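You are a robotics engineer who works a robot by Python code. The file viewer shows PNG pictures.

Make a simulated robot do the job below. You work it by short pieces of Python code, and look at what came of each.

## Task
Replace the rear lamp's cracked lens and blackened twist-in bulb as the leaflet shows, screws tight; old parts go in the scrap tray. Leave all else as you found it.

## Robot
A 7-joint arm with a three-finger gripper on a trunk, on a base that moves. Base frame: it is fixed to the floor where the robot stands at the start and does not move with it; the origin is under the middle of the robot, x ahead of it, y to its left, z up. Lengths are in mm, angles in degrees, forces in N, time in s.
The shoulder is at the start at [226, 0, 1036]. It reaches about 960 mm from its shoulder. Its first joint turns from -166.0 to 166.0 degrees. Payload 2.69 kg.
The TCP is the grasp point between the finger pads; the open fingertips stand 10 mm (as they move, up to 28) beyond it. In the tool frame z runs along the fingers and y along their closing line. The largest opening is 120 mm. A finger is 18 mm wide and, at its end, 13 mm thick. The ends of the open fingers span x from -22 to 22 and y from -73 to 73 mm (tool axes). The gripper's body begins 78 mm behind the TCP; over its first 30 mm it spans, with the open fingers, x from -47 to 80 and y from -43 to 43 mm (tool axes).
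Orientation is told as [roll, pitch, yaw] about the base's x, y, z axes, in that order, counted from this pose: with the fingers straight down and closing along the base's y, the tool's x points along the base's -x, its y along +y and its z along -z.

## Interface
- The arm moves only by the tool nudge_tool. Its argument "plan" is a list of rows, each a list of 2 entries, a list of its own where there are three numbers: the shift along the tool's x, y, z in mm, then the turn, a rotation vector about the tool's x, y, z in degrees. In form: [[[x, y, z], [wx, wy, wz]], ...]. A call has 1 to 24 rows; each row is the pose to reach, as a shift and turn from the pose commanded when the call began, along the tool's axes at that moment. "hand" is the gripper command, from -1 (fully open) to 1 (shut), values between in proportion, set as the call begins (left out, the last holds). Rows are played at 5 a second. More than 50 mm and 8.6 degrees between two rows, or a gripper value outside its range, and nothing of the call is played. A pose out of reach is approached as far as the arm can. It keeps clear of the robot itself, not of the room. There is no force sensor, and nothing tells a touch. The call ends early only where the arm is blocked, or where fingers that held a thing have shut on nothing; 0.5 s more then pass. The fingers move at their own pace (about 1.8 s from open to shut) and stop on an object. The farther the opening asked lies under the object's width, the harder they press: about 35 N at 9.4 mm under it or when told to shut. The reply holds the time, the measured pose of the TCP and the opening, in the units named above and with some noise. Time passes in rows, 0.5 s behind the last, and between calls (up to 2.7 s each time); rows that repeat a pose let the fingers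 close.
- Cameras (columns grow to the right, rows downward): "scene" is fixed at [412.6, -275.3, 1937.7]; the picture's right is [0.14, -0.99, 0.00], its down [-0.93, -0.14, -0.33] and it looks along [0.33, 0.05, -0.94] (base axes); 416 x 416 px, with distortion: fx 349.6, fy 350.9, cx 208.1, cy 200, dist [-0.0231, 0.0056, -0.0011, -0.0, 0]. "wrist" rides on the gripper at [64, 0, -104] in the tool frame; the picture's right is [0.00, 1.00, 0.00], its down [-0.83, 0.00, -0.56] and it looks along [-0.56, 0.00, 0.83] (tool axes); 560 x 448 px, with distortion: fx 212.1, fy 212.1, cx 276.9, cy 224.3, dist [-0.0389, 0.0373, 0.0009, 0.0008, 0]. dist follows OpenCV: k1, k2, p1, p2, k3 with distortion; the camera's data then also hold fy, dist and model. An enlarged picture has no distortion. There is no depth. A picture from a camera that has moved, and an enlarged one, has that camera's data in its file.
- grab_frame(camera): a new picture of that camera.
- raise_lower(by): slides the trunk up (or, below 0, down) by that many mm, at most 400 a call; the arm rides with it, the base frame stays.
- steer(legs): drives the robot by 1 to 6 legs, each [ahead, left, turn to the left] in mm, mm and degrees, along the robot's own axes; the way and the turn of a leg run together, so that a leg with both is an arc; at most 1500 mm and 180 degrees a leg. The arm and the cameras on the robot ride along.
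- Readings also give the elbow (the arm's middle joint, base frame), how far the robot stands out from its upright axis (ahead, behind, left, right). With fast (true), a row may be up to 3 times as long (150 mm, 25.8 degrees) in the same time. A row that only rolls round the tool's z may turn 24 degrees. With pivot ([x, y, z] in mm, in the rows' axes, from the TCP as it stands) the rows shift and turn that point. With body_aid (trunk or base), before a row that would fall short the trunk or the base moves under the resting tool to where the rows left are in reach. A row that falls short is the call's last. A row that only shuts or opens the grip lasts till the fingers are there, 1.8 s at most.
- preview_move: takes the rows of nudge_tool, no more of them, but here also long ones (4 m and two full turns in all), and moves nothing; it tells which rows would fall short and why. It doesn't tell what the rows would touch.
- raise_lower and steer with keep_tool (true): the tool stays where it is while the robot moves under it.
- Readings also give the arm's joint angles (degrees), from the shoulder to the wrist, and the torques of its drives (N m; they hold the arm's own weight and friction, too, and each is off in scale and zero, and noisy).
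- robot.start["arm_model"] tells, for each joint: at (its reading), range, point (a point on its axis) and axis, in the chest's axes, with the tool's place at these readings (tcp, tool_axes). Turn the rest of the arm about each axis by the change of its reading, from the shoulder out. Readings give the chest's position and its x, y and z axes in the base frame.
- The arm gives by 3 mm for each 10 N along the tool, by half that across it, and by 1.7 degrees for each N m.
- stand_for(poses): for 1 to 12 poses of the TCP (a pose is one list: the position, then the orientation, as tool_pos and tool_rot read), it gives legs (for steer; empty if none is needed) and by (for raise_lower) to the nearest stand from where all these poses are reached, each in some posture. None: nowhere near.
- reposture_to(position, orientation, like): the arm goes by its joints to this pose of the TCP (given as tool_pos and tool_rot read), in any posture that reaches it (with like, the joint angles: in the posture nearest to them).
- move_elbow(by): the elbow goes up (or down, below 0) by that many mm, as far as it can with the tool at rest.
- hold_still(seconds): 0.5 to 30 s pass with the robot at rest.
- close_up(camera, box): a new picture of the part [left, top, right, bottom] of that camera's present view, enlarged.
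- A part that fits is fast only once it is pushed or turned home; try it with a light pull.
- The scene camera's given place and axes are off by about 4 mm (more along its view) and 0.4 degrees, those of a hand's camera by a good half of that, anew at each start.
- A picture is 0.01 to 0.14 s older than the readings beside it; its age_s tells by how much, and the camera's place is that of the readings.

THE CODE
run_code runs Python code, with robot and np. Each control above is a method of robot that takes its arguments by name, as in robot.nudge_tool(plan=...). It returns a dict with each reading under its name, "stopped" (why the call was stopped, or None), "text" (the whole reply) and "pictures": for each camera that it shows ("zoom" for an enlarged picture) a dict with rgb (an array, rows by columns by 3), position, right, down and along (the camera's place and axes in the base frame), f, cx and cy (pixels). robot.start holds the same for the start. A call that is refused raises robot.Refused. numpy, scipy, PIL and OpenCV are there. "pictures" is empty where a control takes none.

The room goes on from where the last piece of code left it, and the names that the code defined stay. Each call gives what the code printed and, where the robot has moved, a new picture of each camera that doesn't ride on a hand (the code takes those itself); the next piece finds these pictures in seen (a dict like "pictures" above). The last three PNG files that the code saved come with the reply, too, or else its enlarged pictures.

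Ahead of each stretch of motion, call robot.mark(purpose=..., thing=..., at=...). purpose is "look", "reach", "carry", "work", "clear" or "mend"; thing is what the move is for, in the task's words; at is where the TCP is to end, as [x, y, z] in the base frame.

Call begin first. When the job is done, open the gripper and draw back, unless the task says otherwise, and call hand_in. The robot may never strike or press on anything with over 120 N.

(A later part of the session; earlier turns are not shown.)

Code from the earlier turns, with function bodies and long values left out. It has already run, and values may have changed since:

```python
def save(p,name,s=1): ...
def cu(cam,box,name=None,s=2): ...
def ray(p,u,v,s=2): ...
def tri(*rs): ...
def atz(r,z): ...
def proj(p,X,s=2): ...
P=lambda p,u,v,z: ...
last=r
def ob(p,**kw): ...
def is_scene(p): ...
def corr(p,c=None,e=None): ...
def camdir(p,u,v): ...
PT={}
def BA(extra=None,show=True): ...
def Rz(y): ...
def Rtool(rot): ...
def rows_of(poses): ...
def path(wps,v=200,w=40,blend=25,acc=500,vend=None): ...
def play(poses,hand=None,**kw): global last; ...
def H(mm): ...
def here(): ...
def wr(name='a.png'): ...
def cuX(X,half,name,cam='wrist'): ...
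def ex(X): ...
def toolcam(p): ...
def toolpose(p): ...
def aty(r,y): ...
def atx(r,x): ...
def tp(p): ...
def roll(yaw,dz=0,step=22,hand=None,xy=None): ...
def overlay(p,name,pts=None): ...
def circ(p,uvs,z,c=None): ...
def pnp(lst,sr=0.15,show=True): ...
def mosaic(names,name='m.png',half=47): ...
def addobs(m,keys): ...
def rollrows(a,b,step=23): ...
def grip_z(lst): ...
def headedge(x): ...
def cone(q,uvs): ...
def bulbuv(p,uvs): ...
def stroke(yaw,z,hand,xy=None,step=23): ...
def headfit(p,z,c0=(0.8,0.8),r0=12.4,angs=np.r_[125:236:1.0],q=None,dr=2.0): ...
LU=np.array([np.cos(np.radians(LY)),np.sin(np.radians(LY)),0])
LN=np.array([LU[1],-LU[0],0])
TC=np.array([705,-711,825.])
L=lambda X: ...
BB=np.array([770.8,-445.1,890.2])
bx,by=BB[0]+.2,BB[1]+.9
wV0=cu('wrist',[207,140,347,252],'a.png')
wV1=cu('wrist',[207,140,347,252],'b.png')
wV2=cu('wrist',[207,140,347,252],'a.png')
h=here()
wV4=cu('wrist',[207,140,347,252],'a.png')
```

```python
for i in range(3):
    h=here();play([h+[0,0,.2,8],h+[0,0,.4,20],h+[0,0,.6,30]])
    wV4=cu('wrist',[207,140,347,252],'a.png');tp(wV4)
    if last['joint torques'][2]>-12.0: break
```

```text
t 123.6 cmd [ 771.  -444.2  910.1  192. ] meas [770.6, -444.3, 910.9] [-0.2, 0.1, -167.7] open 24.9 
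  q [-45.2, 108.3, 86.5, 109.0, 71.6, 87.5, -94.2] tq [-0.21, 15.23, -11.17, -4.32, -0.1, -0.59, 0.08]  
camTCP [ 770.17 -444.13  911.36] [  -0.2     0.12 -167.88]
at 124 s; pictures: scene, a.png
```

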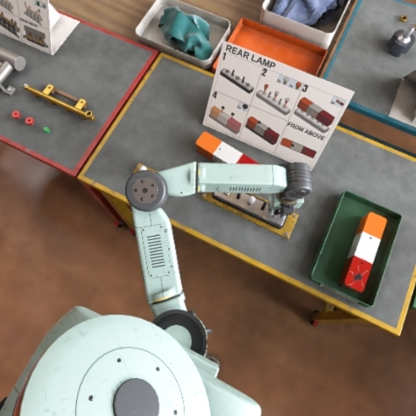

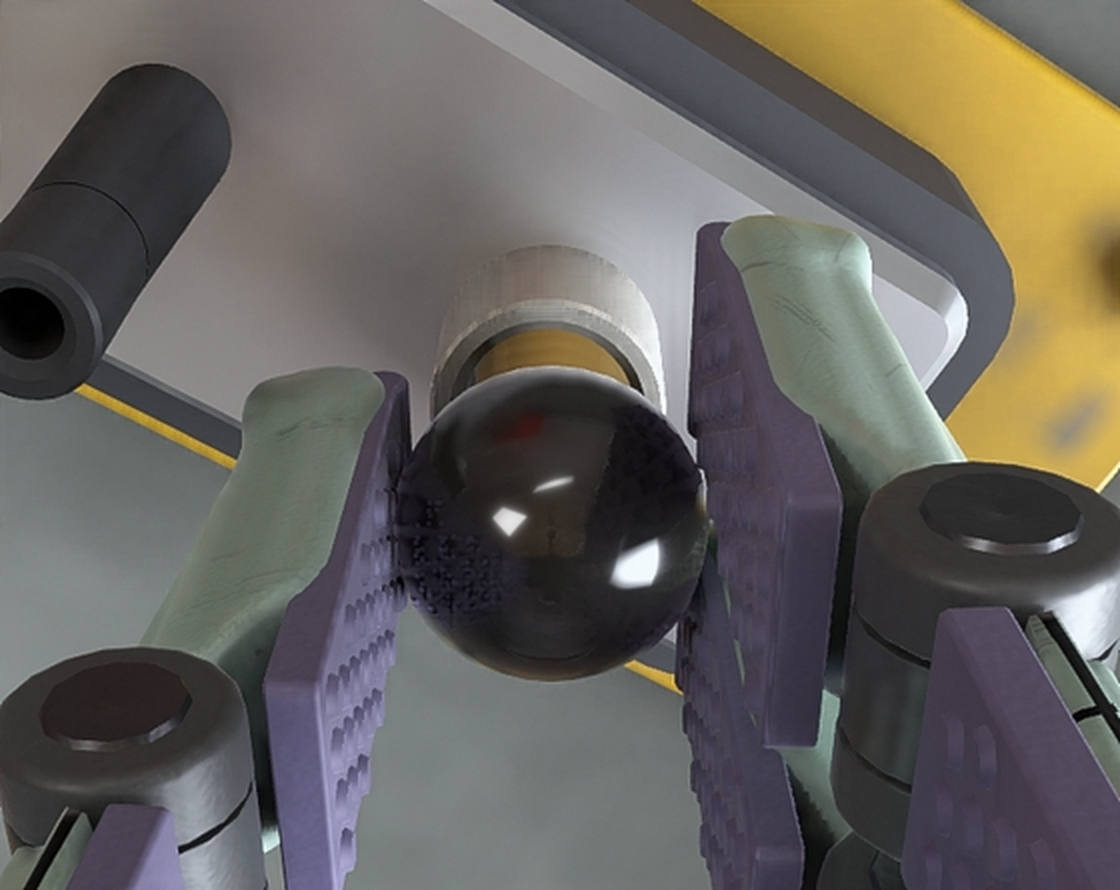

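```python
TB=TC+48*LU+20*LN
h=here()
robot.mark(purpose='carry',thing='blackened bulb',at=[TB[0],TB[1],869.5])
play(path([[h[0],h[1],962,192],[TB[0],TB[1],950,165],[TB[0],TB[1],869.5,162]],v=200,blend=28,vend=200))
x=wr('a.png');tp(x)
sX=cu('scene',[286,180,416,310],'b.png')
sY=cu('scene',[235,175,301,241],'c.png')
```

```text
t 126.3 cmd [ 738.9  -671.57  869.5   162.  ] meas [738.2, -672.4, 869.7] [0.0, 0.0, 161.9] open 24.9 
  q [-8.3, 102.5, 94.1, 81.6, 77.0, 87.9, -72.7] tq [-2.16, 19.24, -10.3, -2.61, -0.17, 0.1, 0.08]  
camTCP [ 737.65 -672.62  870.21] [ -0.07  -0.01 162.02]
at 126 s; pictures: scene, a.png, b.png, c.png
```

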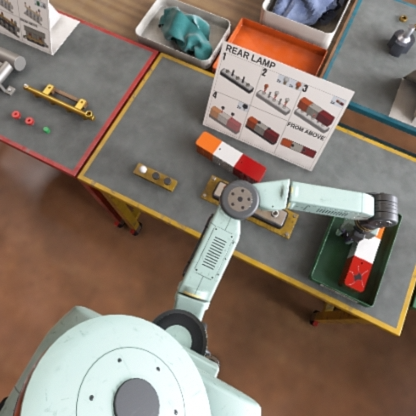

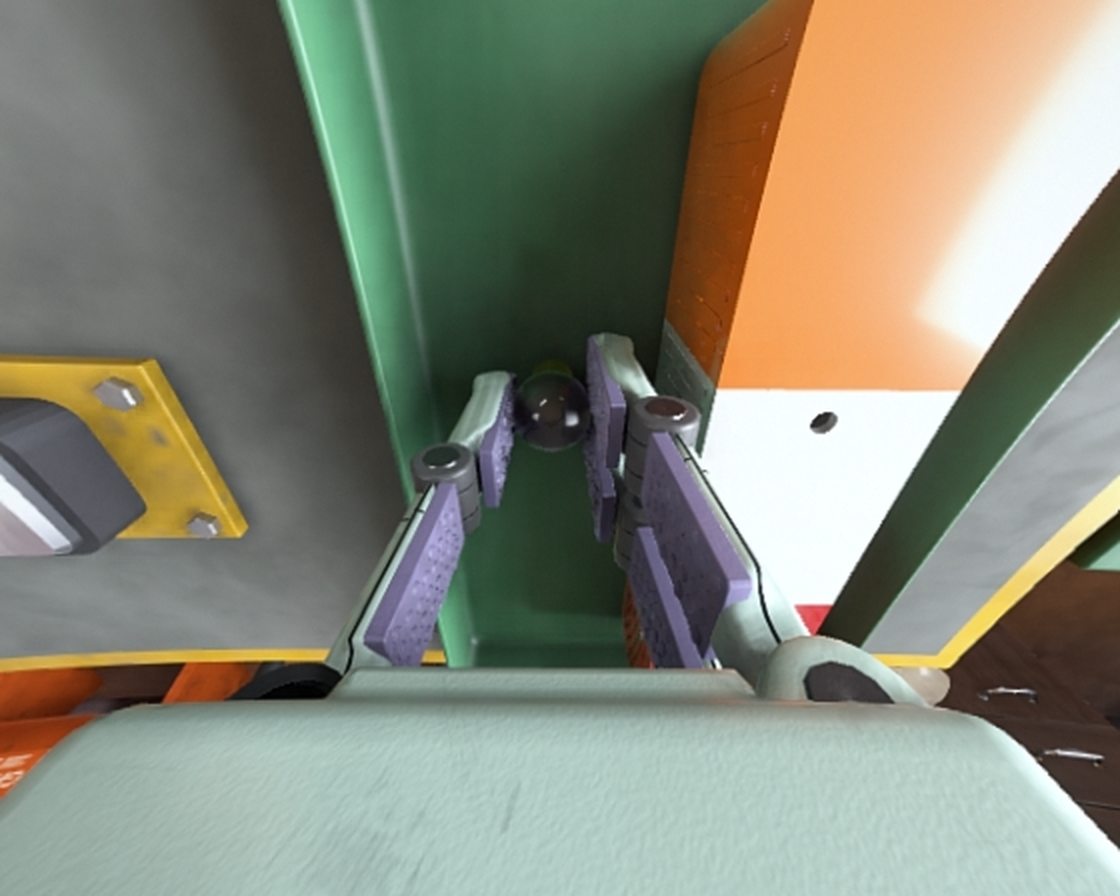

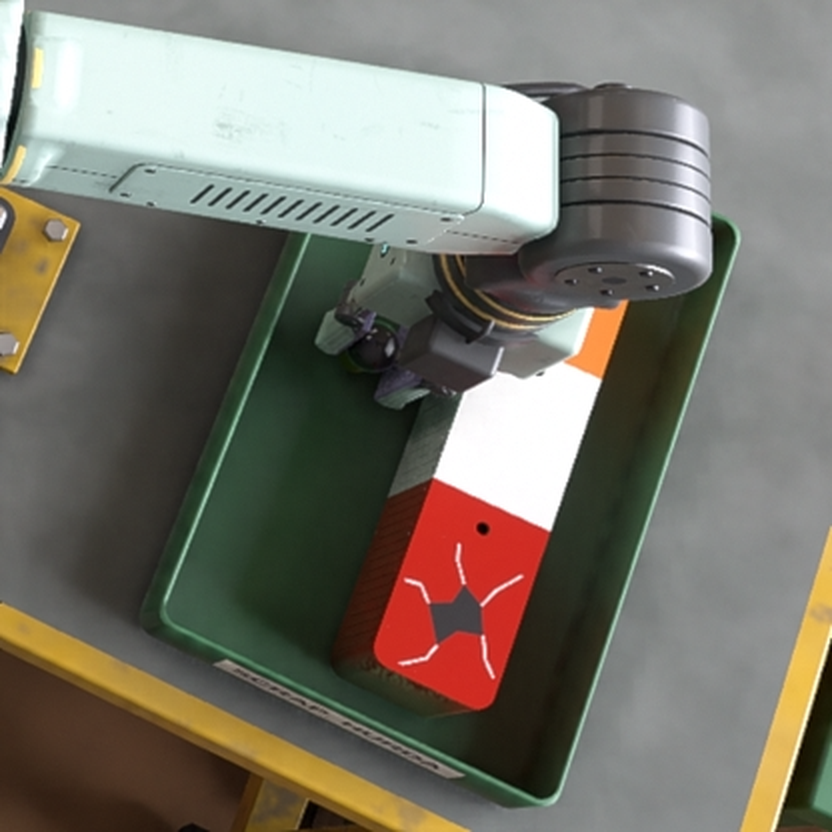

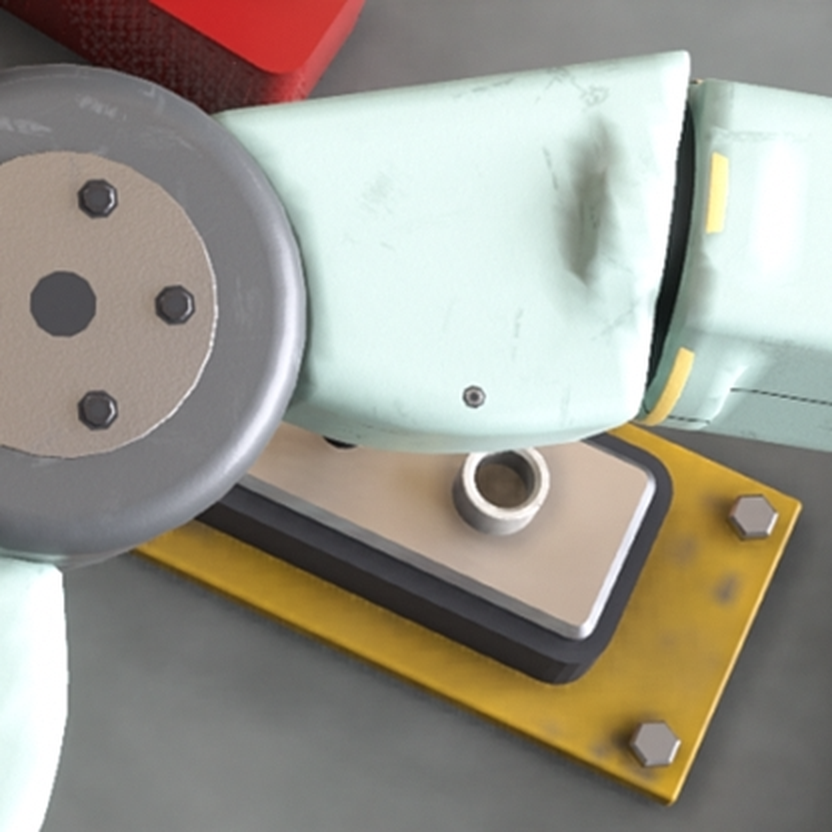

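```python
wX=cu('wrist',[227,160,327,240]);im=np.asarray(wX['rgb']).astype(float);save(dict(rgb=255*(im/255)**0.55),'a.png',2)
tc=toolcam(wX)
for z in (38,40,42,44,46): print(z,proj(tc,[0.8+7.5,0.9,z]))
print(proj(tc,[0.8,0.9,15]))
```

```text
38 [550.7  236.38]
40 [550.85 224.64]
42 [551.   213.14]
44 [551.14 201.89]
46 [551.28 190.87]
[548.51 509.12]
at 126 s; pictures: a.png
```

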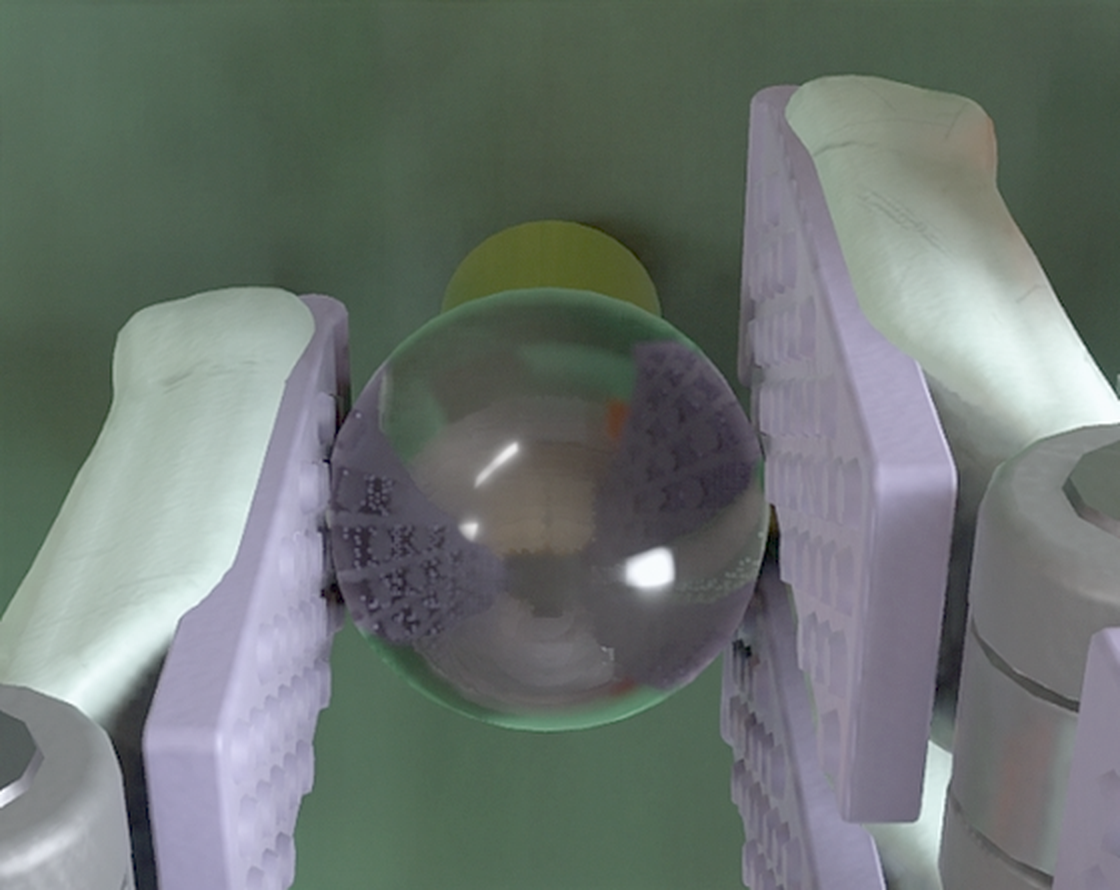

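```python
h=here();play([h+[0,0,-2.3,0]])
h=here()
robot.mark(purpose='clear',thing='blackened bulb',at=[h[0],h[1],930])
play([h],hand=H(38))
NB=PT['nb'].copy()
robot.mark(purpose='reach',thing='new bulb',at=[NB[0],NB[1],866])
pp=path([[h[0],h[1],962,162],[NB[0]-12,NB[1]-70,962,250],[NB[0],NB[1]+.6,915,252],[NB[0],NB[1]+.6,866,252]],v=235,blend=40,vend=250);print(len(pp))
play(pp)
wN=cu('wrist',[227,160,327,240],'a.png');tp(wN)
sX=cu('scene',[286,180,416,310],'b.png')
sY=cu('scene',[235,175,301,241],'c.png')
```

```text
t 126.7 cmd [ 738.9  -671.57  867.2   162.  ] meas [738.5, -671.9, 869.6] [0.0, 0.0, 161.9] open 24.9 
  q [-8.4, 102.5, 94.2, 81.6, 77.1, 87.8, -72.7] tq [-1.24, 17.14, -9.16, -2.01, -0.17, -0.1, 0.06]  
t 127.5 cmd [ 738.9  -671.57  867.2   162.  ] meas [737.3, -671.0, 867.0] [0.0, 0.0, 161.9] open 37.8 
  q [-8.4, 102.3, 94.3, 81.8, 77.2, 87.6, -72.8] tq [-1.42, 19.51, -10.65, -2.72, -0.24, 0.17, 0.11]  
21
t 132.1 cmd [866.31   9.25 866.   252.  ] meas [865.4, 9.8, 866.1] [-0.1, 0.0, -108.3] open 37.8 
  q [-88.9, 100.1, 90.3, 91.8, 79.8, 89.5, -92.7] tq [-1.55, 17.78, -10.61, -2.51, -0.17, 0.06, 0.17]  
camTCP [865.38   9.29 865.97] [  -0.09   -0.15 -108.19]
at 132 s; pictures: scene, a.png, b.png, c.png
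```

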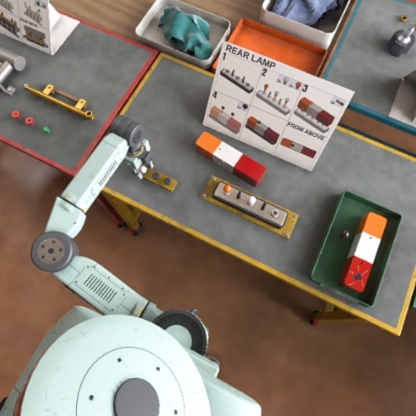

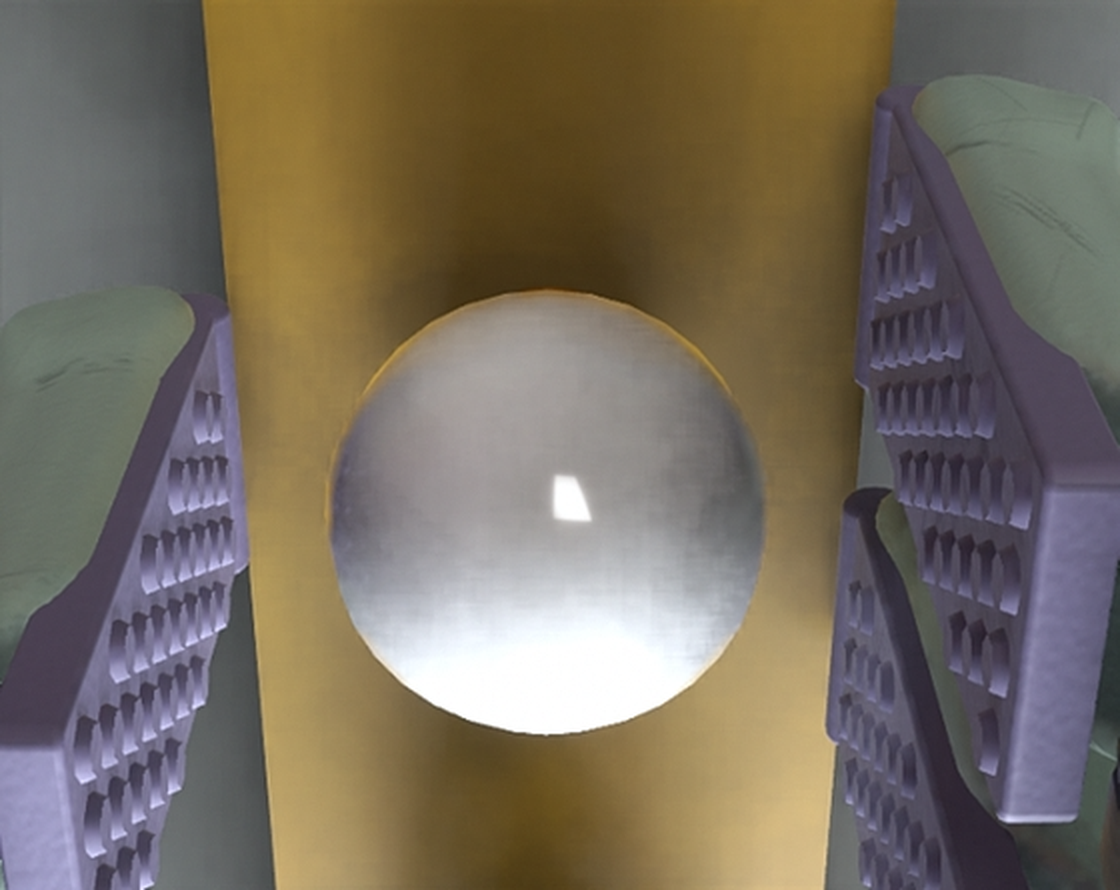

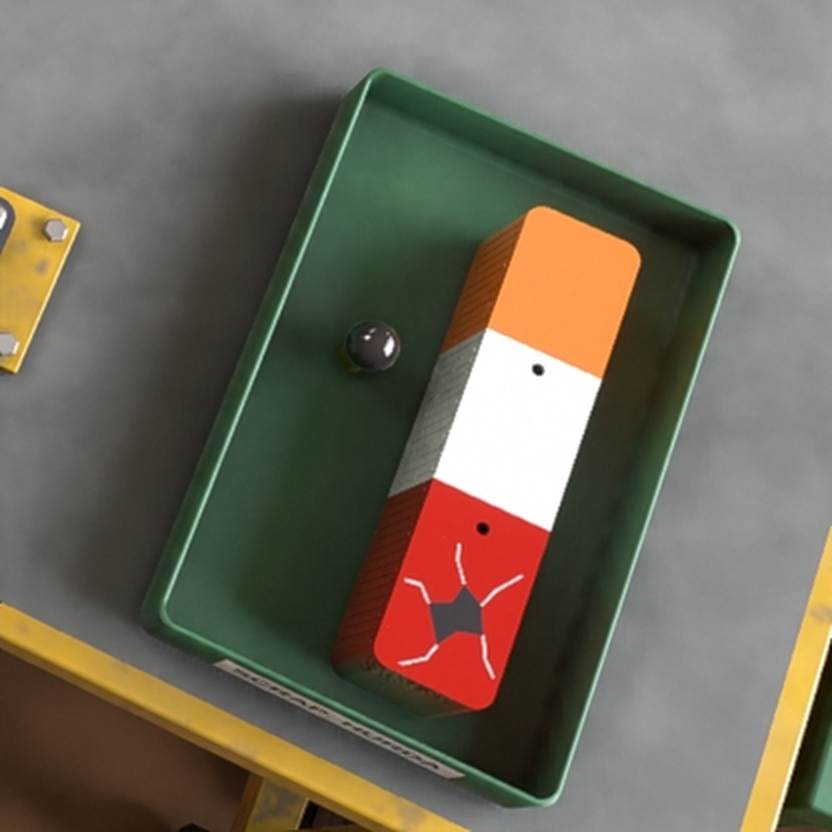

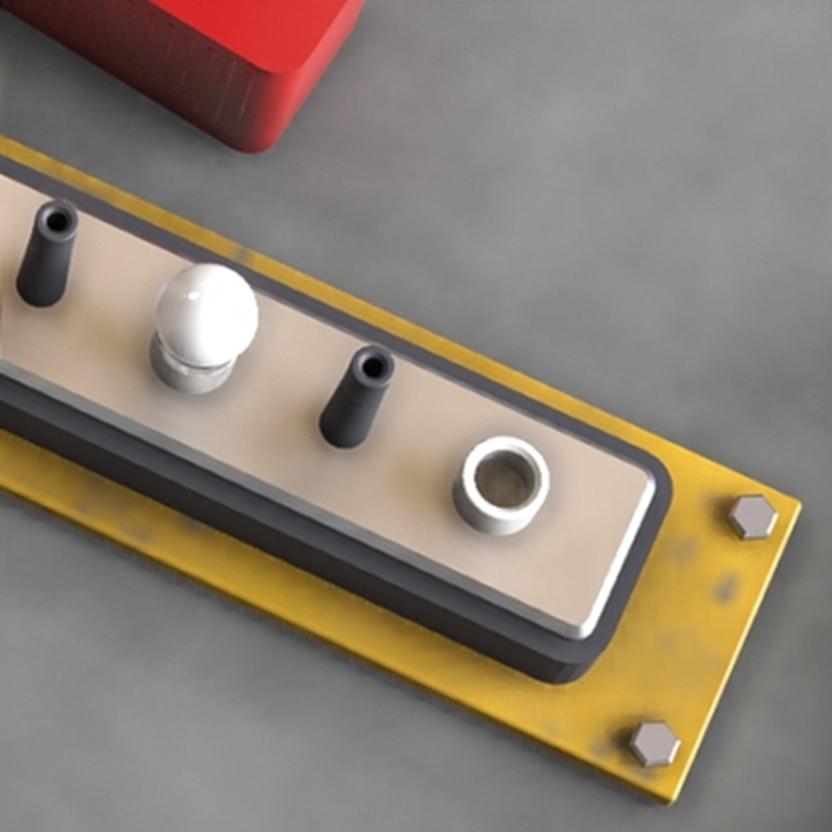

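```python
h=here()
robot.mark(purpose='carry',thing='new bulb',at=[BB[0],BB[1],907])
pp=path([[h[0],h[1],925,252],[840,-130,975,247],[bx,by,975,235],[bx,by,928,235]],v=220,blend=35,acc=300,vend=300);print(len(pp))
play([h]+list(pp),hand=H(18))
wO=cu('wrist',[227,140,327,220],'a.png');tp(wO)
wO2=cu('wrist',[227,160,327,240],'b.png')
wO3=wr('c.png')
```

```text
17
t 136.5 cmd [ 771.  -444.2  928.   235. ] meas [770.9, -443.1, 927.4] [-0.4, 0.0, -125.0] open 24.9 
  q [-45.0, 106.4, 82.9, 107.8, 71.9, 91.6, -137.2] tq [-1.71, 14.73, -10.77, -3.45, -0.21, 0.15, 0.17]  
camTCP [ 771.72 -444.48  927.49] [  -0.26   -0.08 -124.99]
at 137 s; pictures: scene, a.png, b.png, c.png
```

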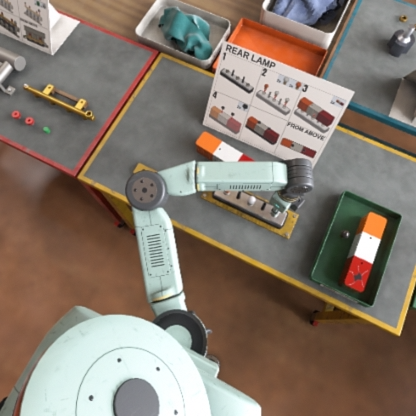

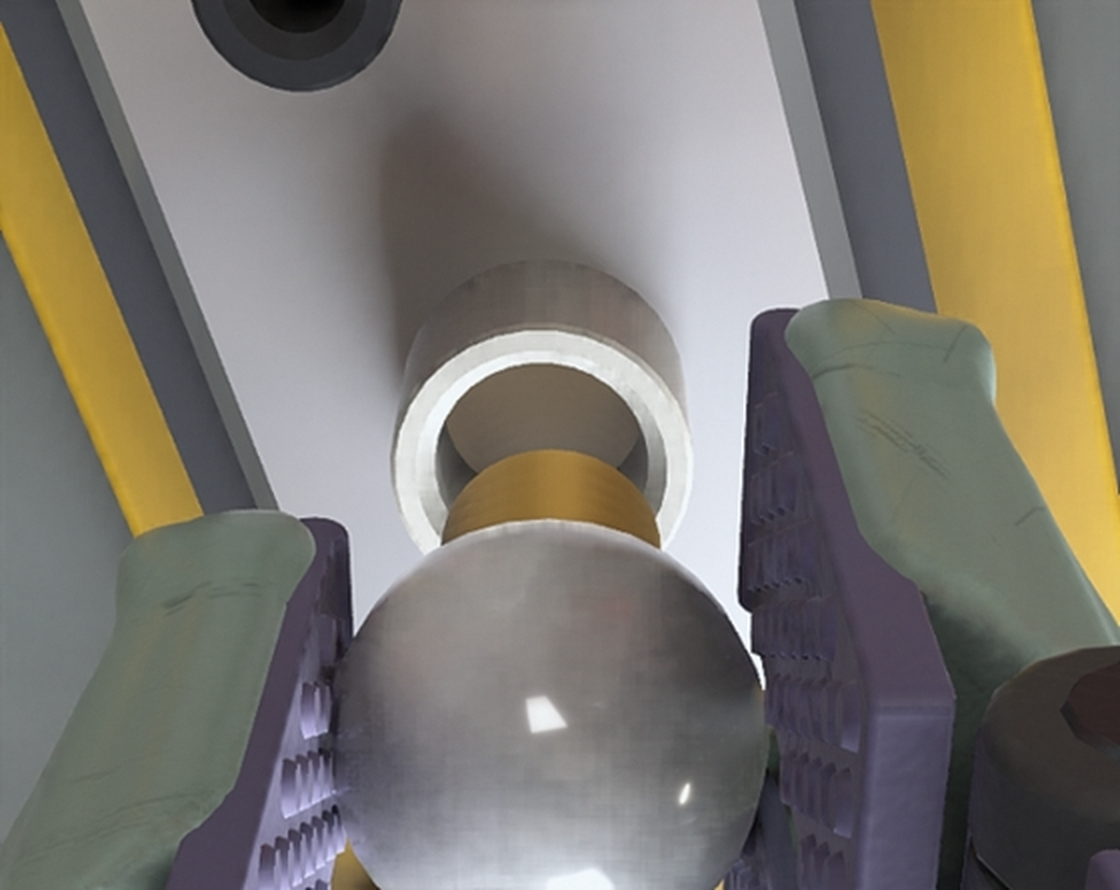

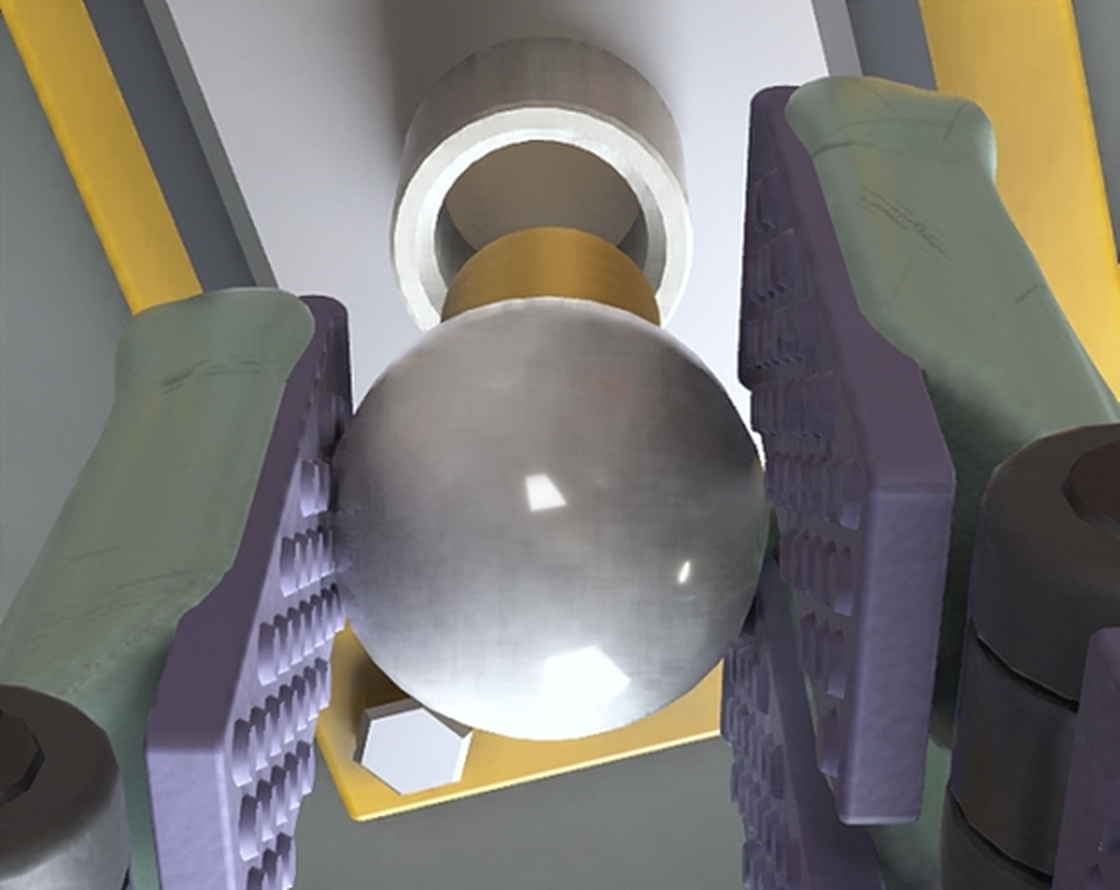

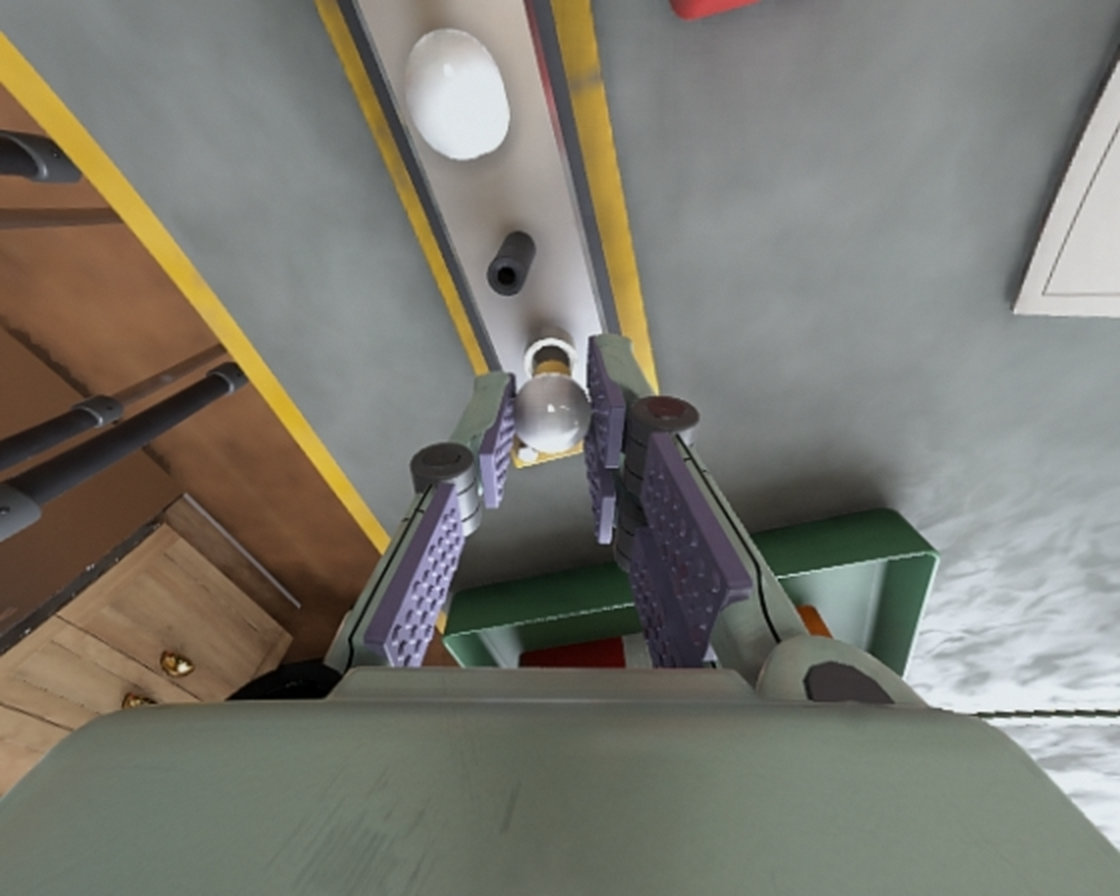

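```python
tc=toolcam(wO)
rim=[(544,331),(470,346),(420,386),(397,436),(395,480),(408,524),(615,347),(665,386),(689,440),(691,480),(678,526)]
for z in (52,54,56): print(circ(wO,rim,z,tc))
tcv=toolcam(wV0)
for z in (30,32,34): print(circ(wV0,[(548,331),(490,344),(452,375),(436,404),(606,344),(645,375),(662,405)],z,tcv))
rr,al=cone(tcv,[(388,523),(704,523),(546,366),(435,412),(657,412),(435,634),(657,634)]);print('old',rr[0]+rr[1]*12.86/np.sin(al))
rr,al=cone(toolcam(wO2),[(549,296),(549,740),(769,517),(394,361),(704,361),(394,675),(704,675)]);print('new',rr[0]+rr[1]*12.86/np.sin(al))
print('cap',circ(wO,[(551,449),(490,466),(455,502),(612,466),(647,502)],40.4,tc))
for z in (872,873.5,875):print(atz(ray(corr(sY),506,477),z))
```

```text
(array([ 1.52,  0.28, 52.  ]), np.float64(10.6295839616666), np.float64(0.08989024975757501))
(array([ 0.7 ,  0.27, 54.  ]), np.float64(10.764250937050258), np.float64(0.09102907589554915))
(array([-0.13,  0.25, 56.  ]), np.float64(10.898917912433905), np.float64(0.09216790203352385))
(array([ 0.79,  0.55, 30.  ]), np.float64(10.669272268111902), np.float64(0.022288570518881397))
(array([-0.18,  0.54, 32.  ]), np.float64(10.826329526118155), np.float64(0.02261666991334788))
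(array([-1.16,  0.52, 34.  ]), np.float64(10.983386784124402), np.float64(0.022944769307814777))
old [ 0.58  0.43 15.28]
new [ 0.15  0.93 14.9 ]
cap (array([ 0.67,  0.93, 40.4 ]), np.float64(7.366575017879312), np.float64(0.00662649013587081))
[ 771.4  -445.24  872.  ]
[ 770.9 -445.   873.5]
[ 770.39 -444.76  875.  ]
at 137 s; pictures: none, as the robot has not moved
```

```python
cx,cy=bx-.3,by+.5
play(path([[cx,cy,917,235],[cx,cy,903.5,235]],v=50,acc=200,blend=4))
wP=cu('wrist',[207,140,347,252],'a.png');tp(wP)
```

```text
t 137.5 cmd [ 770.7 -443.7  903.5  235. ] meas [770.4, -443.9, 905.9] [-0.3, 0.0, -125.0] open 24.9 
  q [-45.2, 105.1, 85.0, 109.2, 73.9, 89.8, -137.7] tq [-0.59, 13.47, -8.56, -1.89, -0.26, -0.02, 0.04]  
camTCP [ 768.57 -443.99  905.41] [  -0.27   -0.1  -125.01]
at 138 s; pictures: scene, a.png
```

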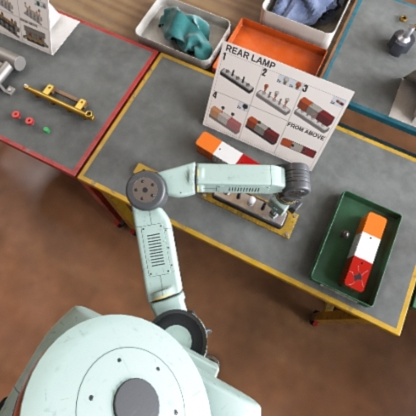

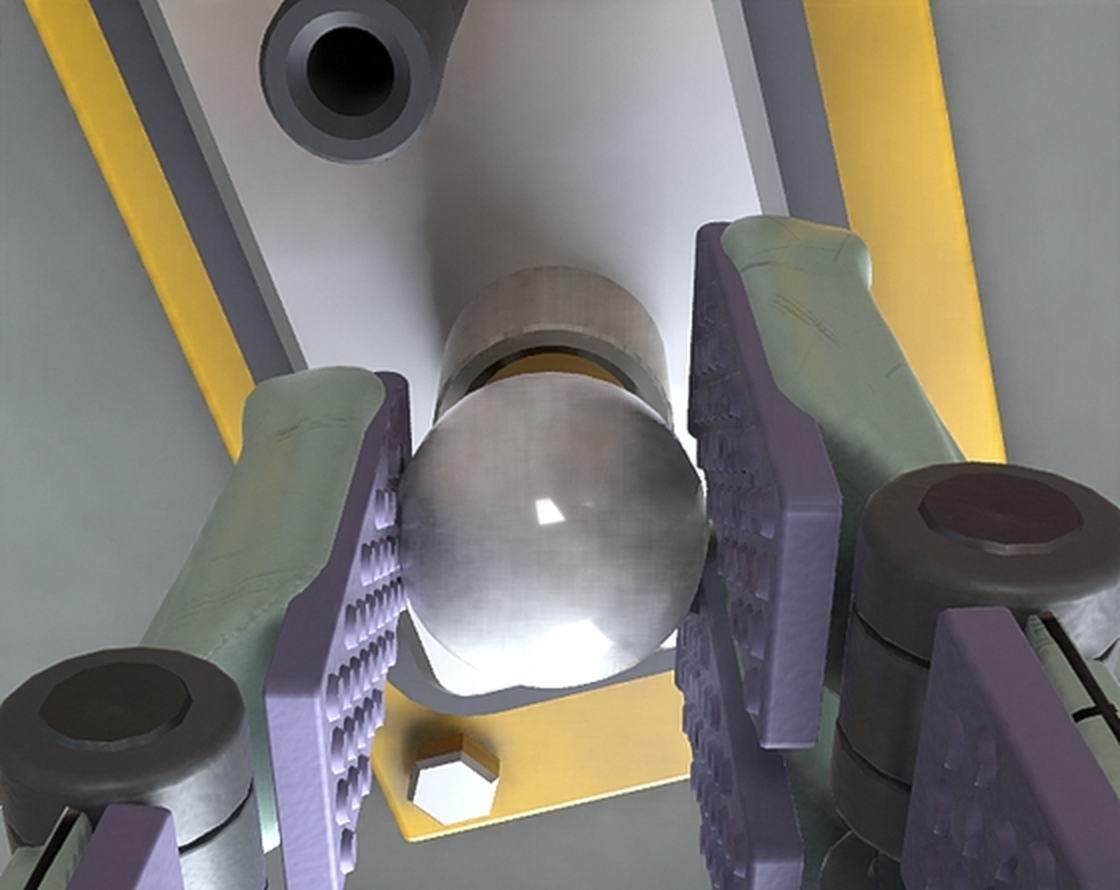

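```python
robot.mark(purpose='work',thing='new bulb',at=[BB[0],BB[1],904.5])
h=here()
play(rollrows(h,np.array([h[0],h[1],902.5,145]),step=16))
wP=cu('wrist',[207,140,347,252],'a.png');tp(wP)
for i in range(5):
    if last['joint torques'][6]>0.33: break
    h=here();play([h+[0,0,0,-5],h+[0,0,0,-10]])
    wP2=cu('wrist',[207,140,347,252],'b.png');tp(wP2)
```

```text
t 139.3 cmd [ 770.7 -443.7  902.5  145. ] meas [771.3, -443.4, 904.0] [-0.2, 0.1, 145.3] open 24.9 
  q [-44.3, 98.8, 80.6, 109.3, 78.8, 96.0, -49.7] tq [-1.38, 13.63, -9.3, -1.5, -0.15, 0.4, 0.28]  
camTCP [ 771.15 -444.18  904.82] [ -0.06   0.25 145.25]
t 140.0 cmd [ 770.7 -443.7  902.5  135. ] meas [770.9, -443.0, 903.6] [0.0, 0.0, 135.7] open 24.9 
  q [-44.3, 98.2, 80.2, 109.3, 79.0, 96.5, -40.1] tq [-1.42, 14.99, -9.87, -1.63, -0.2, -0.04, 0.44]  
camTCP [ 771.02 -444.02  904.29] [ -0.01   0.09 135.6 ]
at 140 s; pictures: scene, a.png, b.png
```

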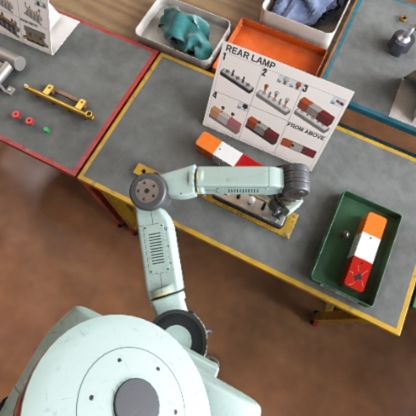

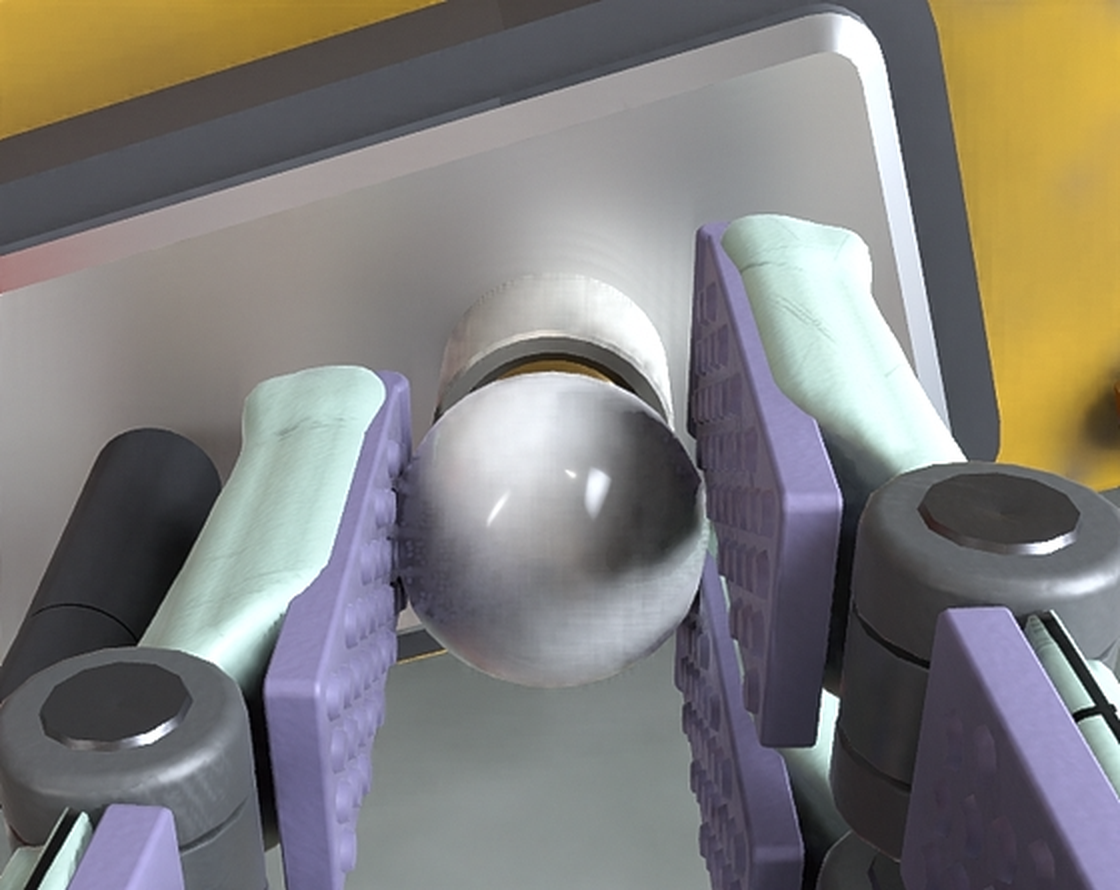

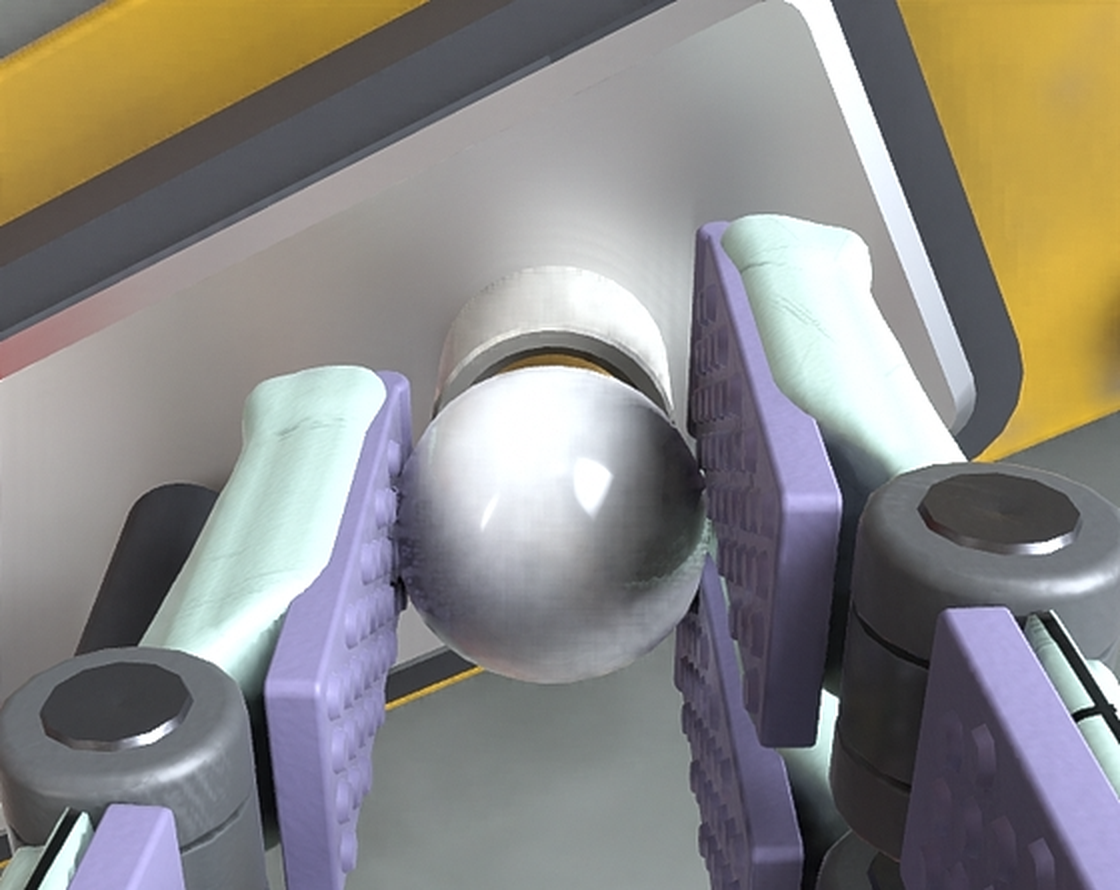

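```python
h=here();play([h+[0,0,0,-5],h+[0,0,0,-10]])
h=here();play([[h[0],h[1],905,h[3]],[h[0],h[1],907.5,h[3]]])
wP2=cu('wrist',[207,140,347,252],'b.png');tp(wP2)
```

```text
t 140.6 cmd [ 770.7 -443.7  902.5  125. ] meas [769.2, -443.6, 904.0] [0.0, 0.0, 125.7] open 24.9 
  q [-44.2, 97.6, 79.8, 109.3, 79.4, 97.0, -30.1] tq [-1.26, 14.51, -10.22, -1.73, -0.25, 0.09, 0.41]  
t 141.2 cmd [ 770.7 -443.7  907.5  125. ] meas [769.3, -443.6, 904.0] [0.0, -0.1, 125.3] open 24.9 
  q [-44.2, 97.7, 79.8, 109.3, 79.3, 97.0, -29.9] tq [-1.07, 18.14, -14.28, -3.01, -0.27, 0.29, 0.29]  
camTCP [ 772.06 -444.45  904.21] [ -0.1   -0.01 125.31]
at 141 s; pictures: scene, b.png
```

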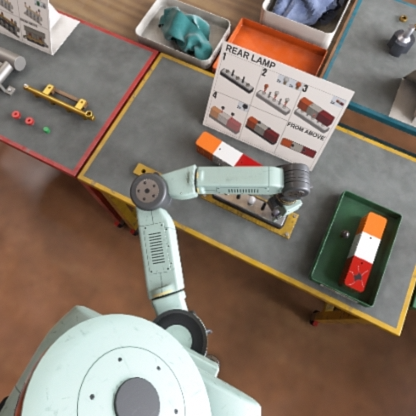

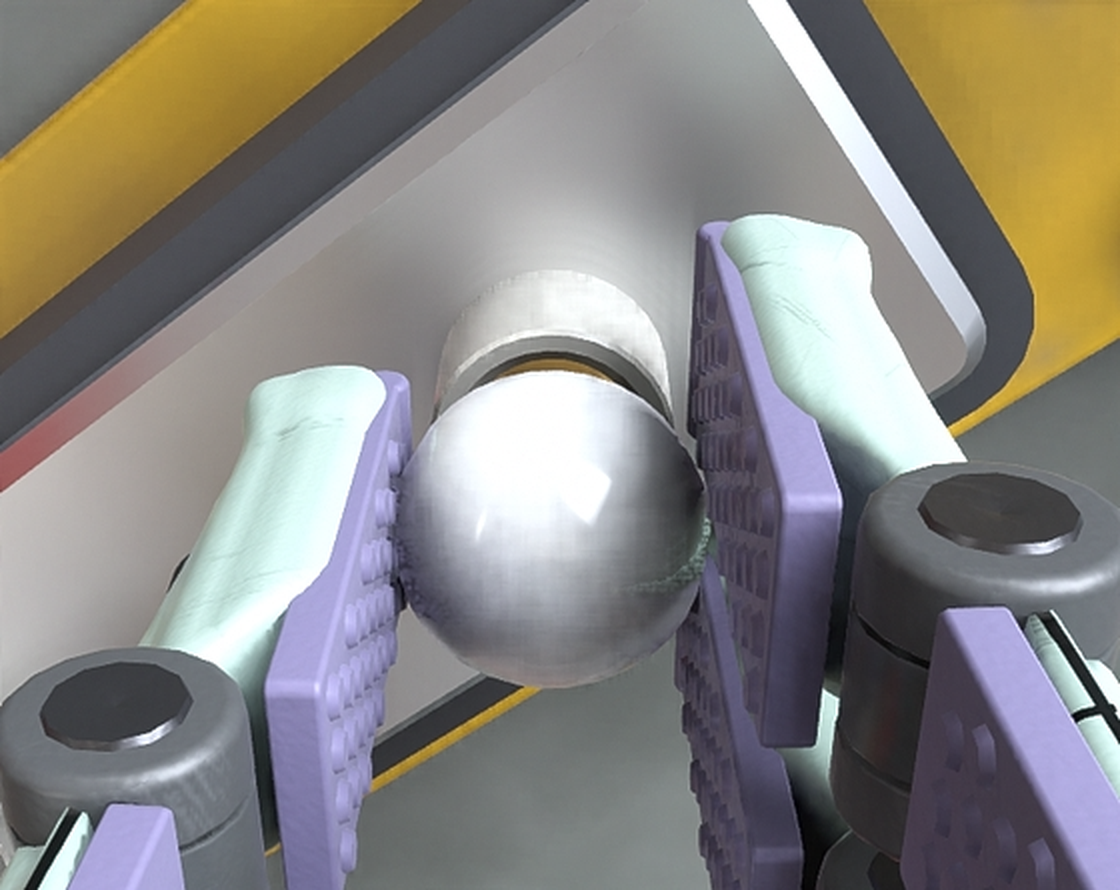

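```python
NC=np.mean([PT[k] for k in('nc1','nc2','nf1','nf2')],0)
d=PT['nc1']+PT['nf1']+PT['nh1']-PT['nc2']-PT['nf2']-PT['nh2'];NY=np.degrees(np.arctan2(d[1],d[0]))+180;print(NC,NY)
LC=np.mean([PT[k] for k in('oc1','oc2','of1','of2')],0);print(LC)
h=here()
robot.mark(purpose='reach',thing='new lens',at=[NC[0],NC[1],878])
pp=path([[h[0],h[1],978,h[3]],[NC[0]+.3,NC[1]+.3,962,NY],[NC[0]+.3,NC[1]+.3,877.7,NY]],v=200,w=42,blend=30,vend=250);print(len(pp))
play([h]+list(pp),hand=H(78))
wQ=cu('wrist',[177,130,377,290],'a.png');tp(wQ)
x=cu('scene',[200,160,300,260],'b.png')
```

```text
[ 951.88 -269.28  879.57] 244.40038926490013
[ 800.77 -353.37  909.36]
20
t 146.7 cmd [ 952.18 -268.98  877.7   244.4 ] meas [950.7, -268.1, 879.5] [0.0, 0.1, -115.7] open 77.5 
  q [-54.2, 102.7, 93.2, 81.7, 77.1, 88.7, -109.4] tq [-1.04, 18.95, -10.39, -2.6, -0.15, 0.08, 0.09]  
camTCP [ 951.41 -269.41  878.44] [  -0.01    0.14 -115.73]
at 147 s; pictures: scene, a.png, b.png
```

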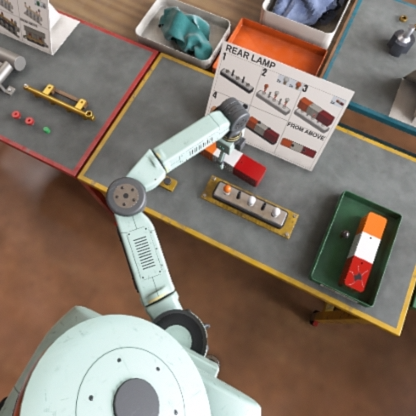

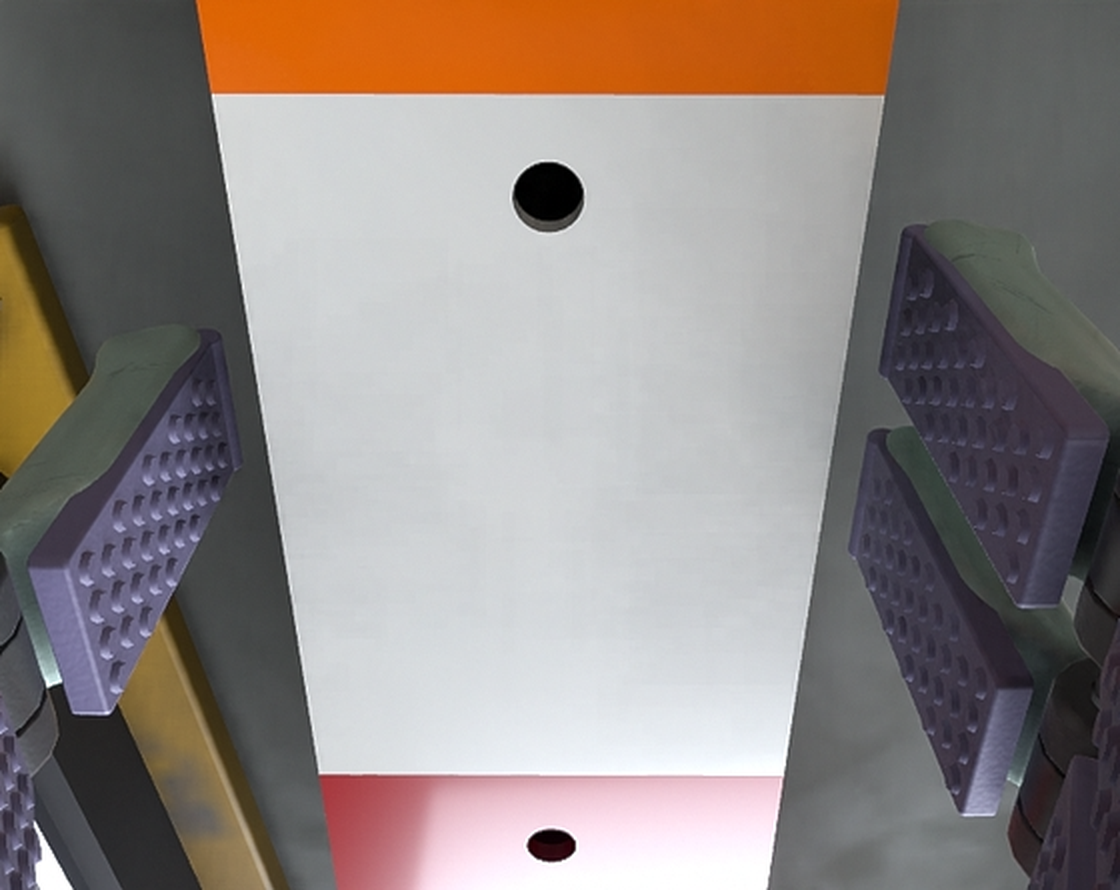

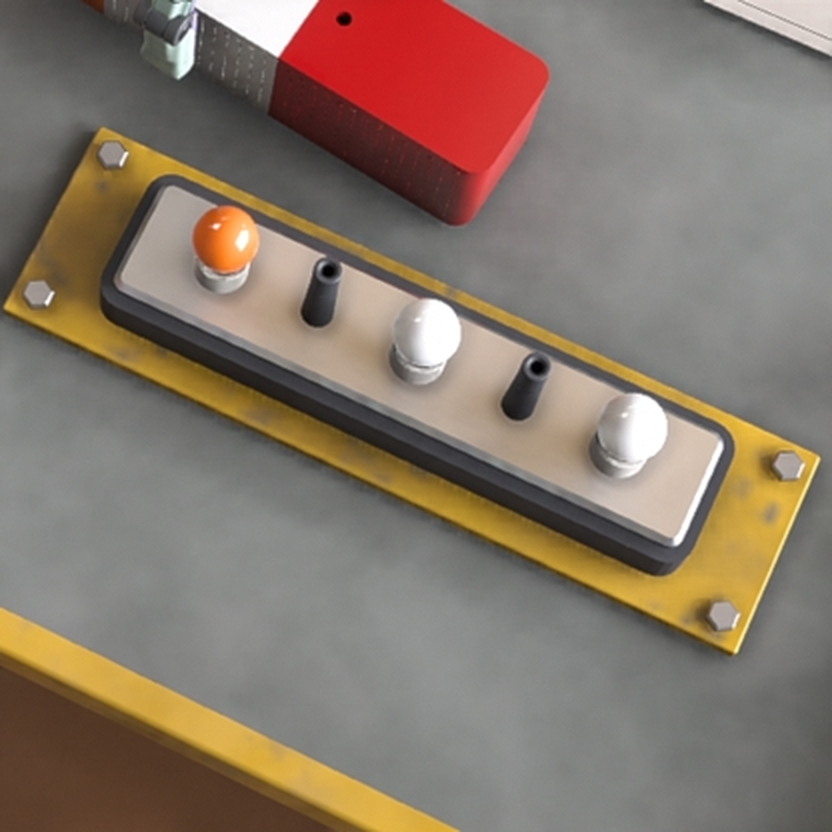

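```python
h=here();T=np.array([800.85,-353.11,0])+0.8*LU
robot.mark(purpose='carry',thing='new lens',at=[T[0],T[1],908])
pp=path([[h[0],h[1],995,h[3]],[T[0],T[1],997,251.93],[T[0],T[1],922,251.93]],v=170,blend=34,acc=300,vend=200);print(len(pp))
play([h]+list(pp),hand=H(47))
wR=cu('wrist',[177,130,377,290],'a.png');tp(wR)
sR=cu('scene',[200,160,300,260],'b.png')
wR2=cu('wrist',[230,125,324,200],'c.png')
```

```text
14
t 150.8 cmd [ 801.1  -352.35  922.    251.93] meas [800.2, -351.5, 923.1] [-0.1, 0.0, -108.1] open 57.7 
  q [-58.4, 107.8, 84.0, 110.1, 71.2, 89.4, -142.7] tq [-1.09, 14.49, -10.9, -4.05, -0.11, 0.08, 0.07]  
camTCP [ 800.99 -353.68  922.  ] [  -0.15    0.09 -108.12]
at 151 s; pictures: scene, a.png, b.png, c.png
```

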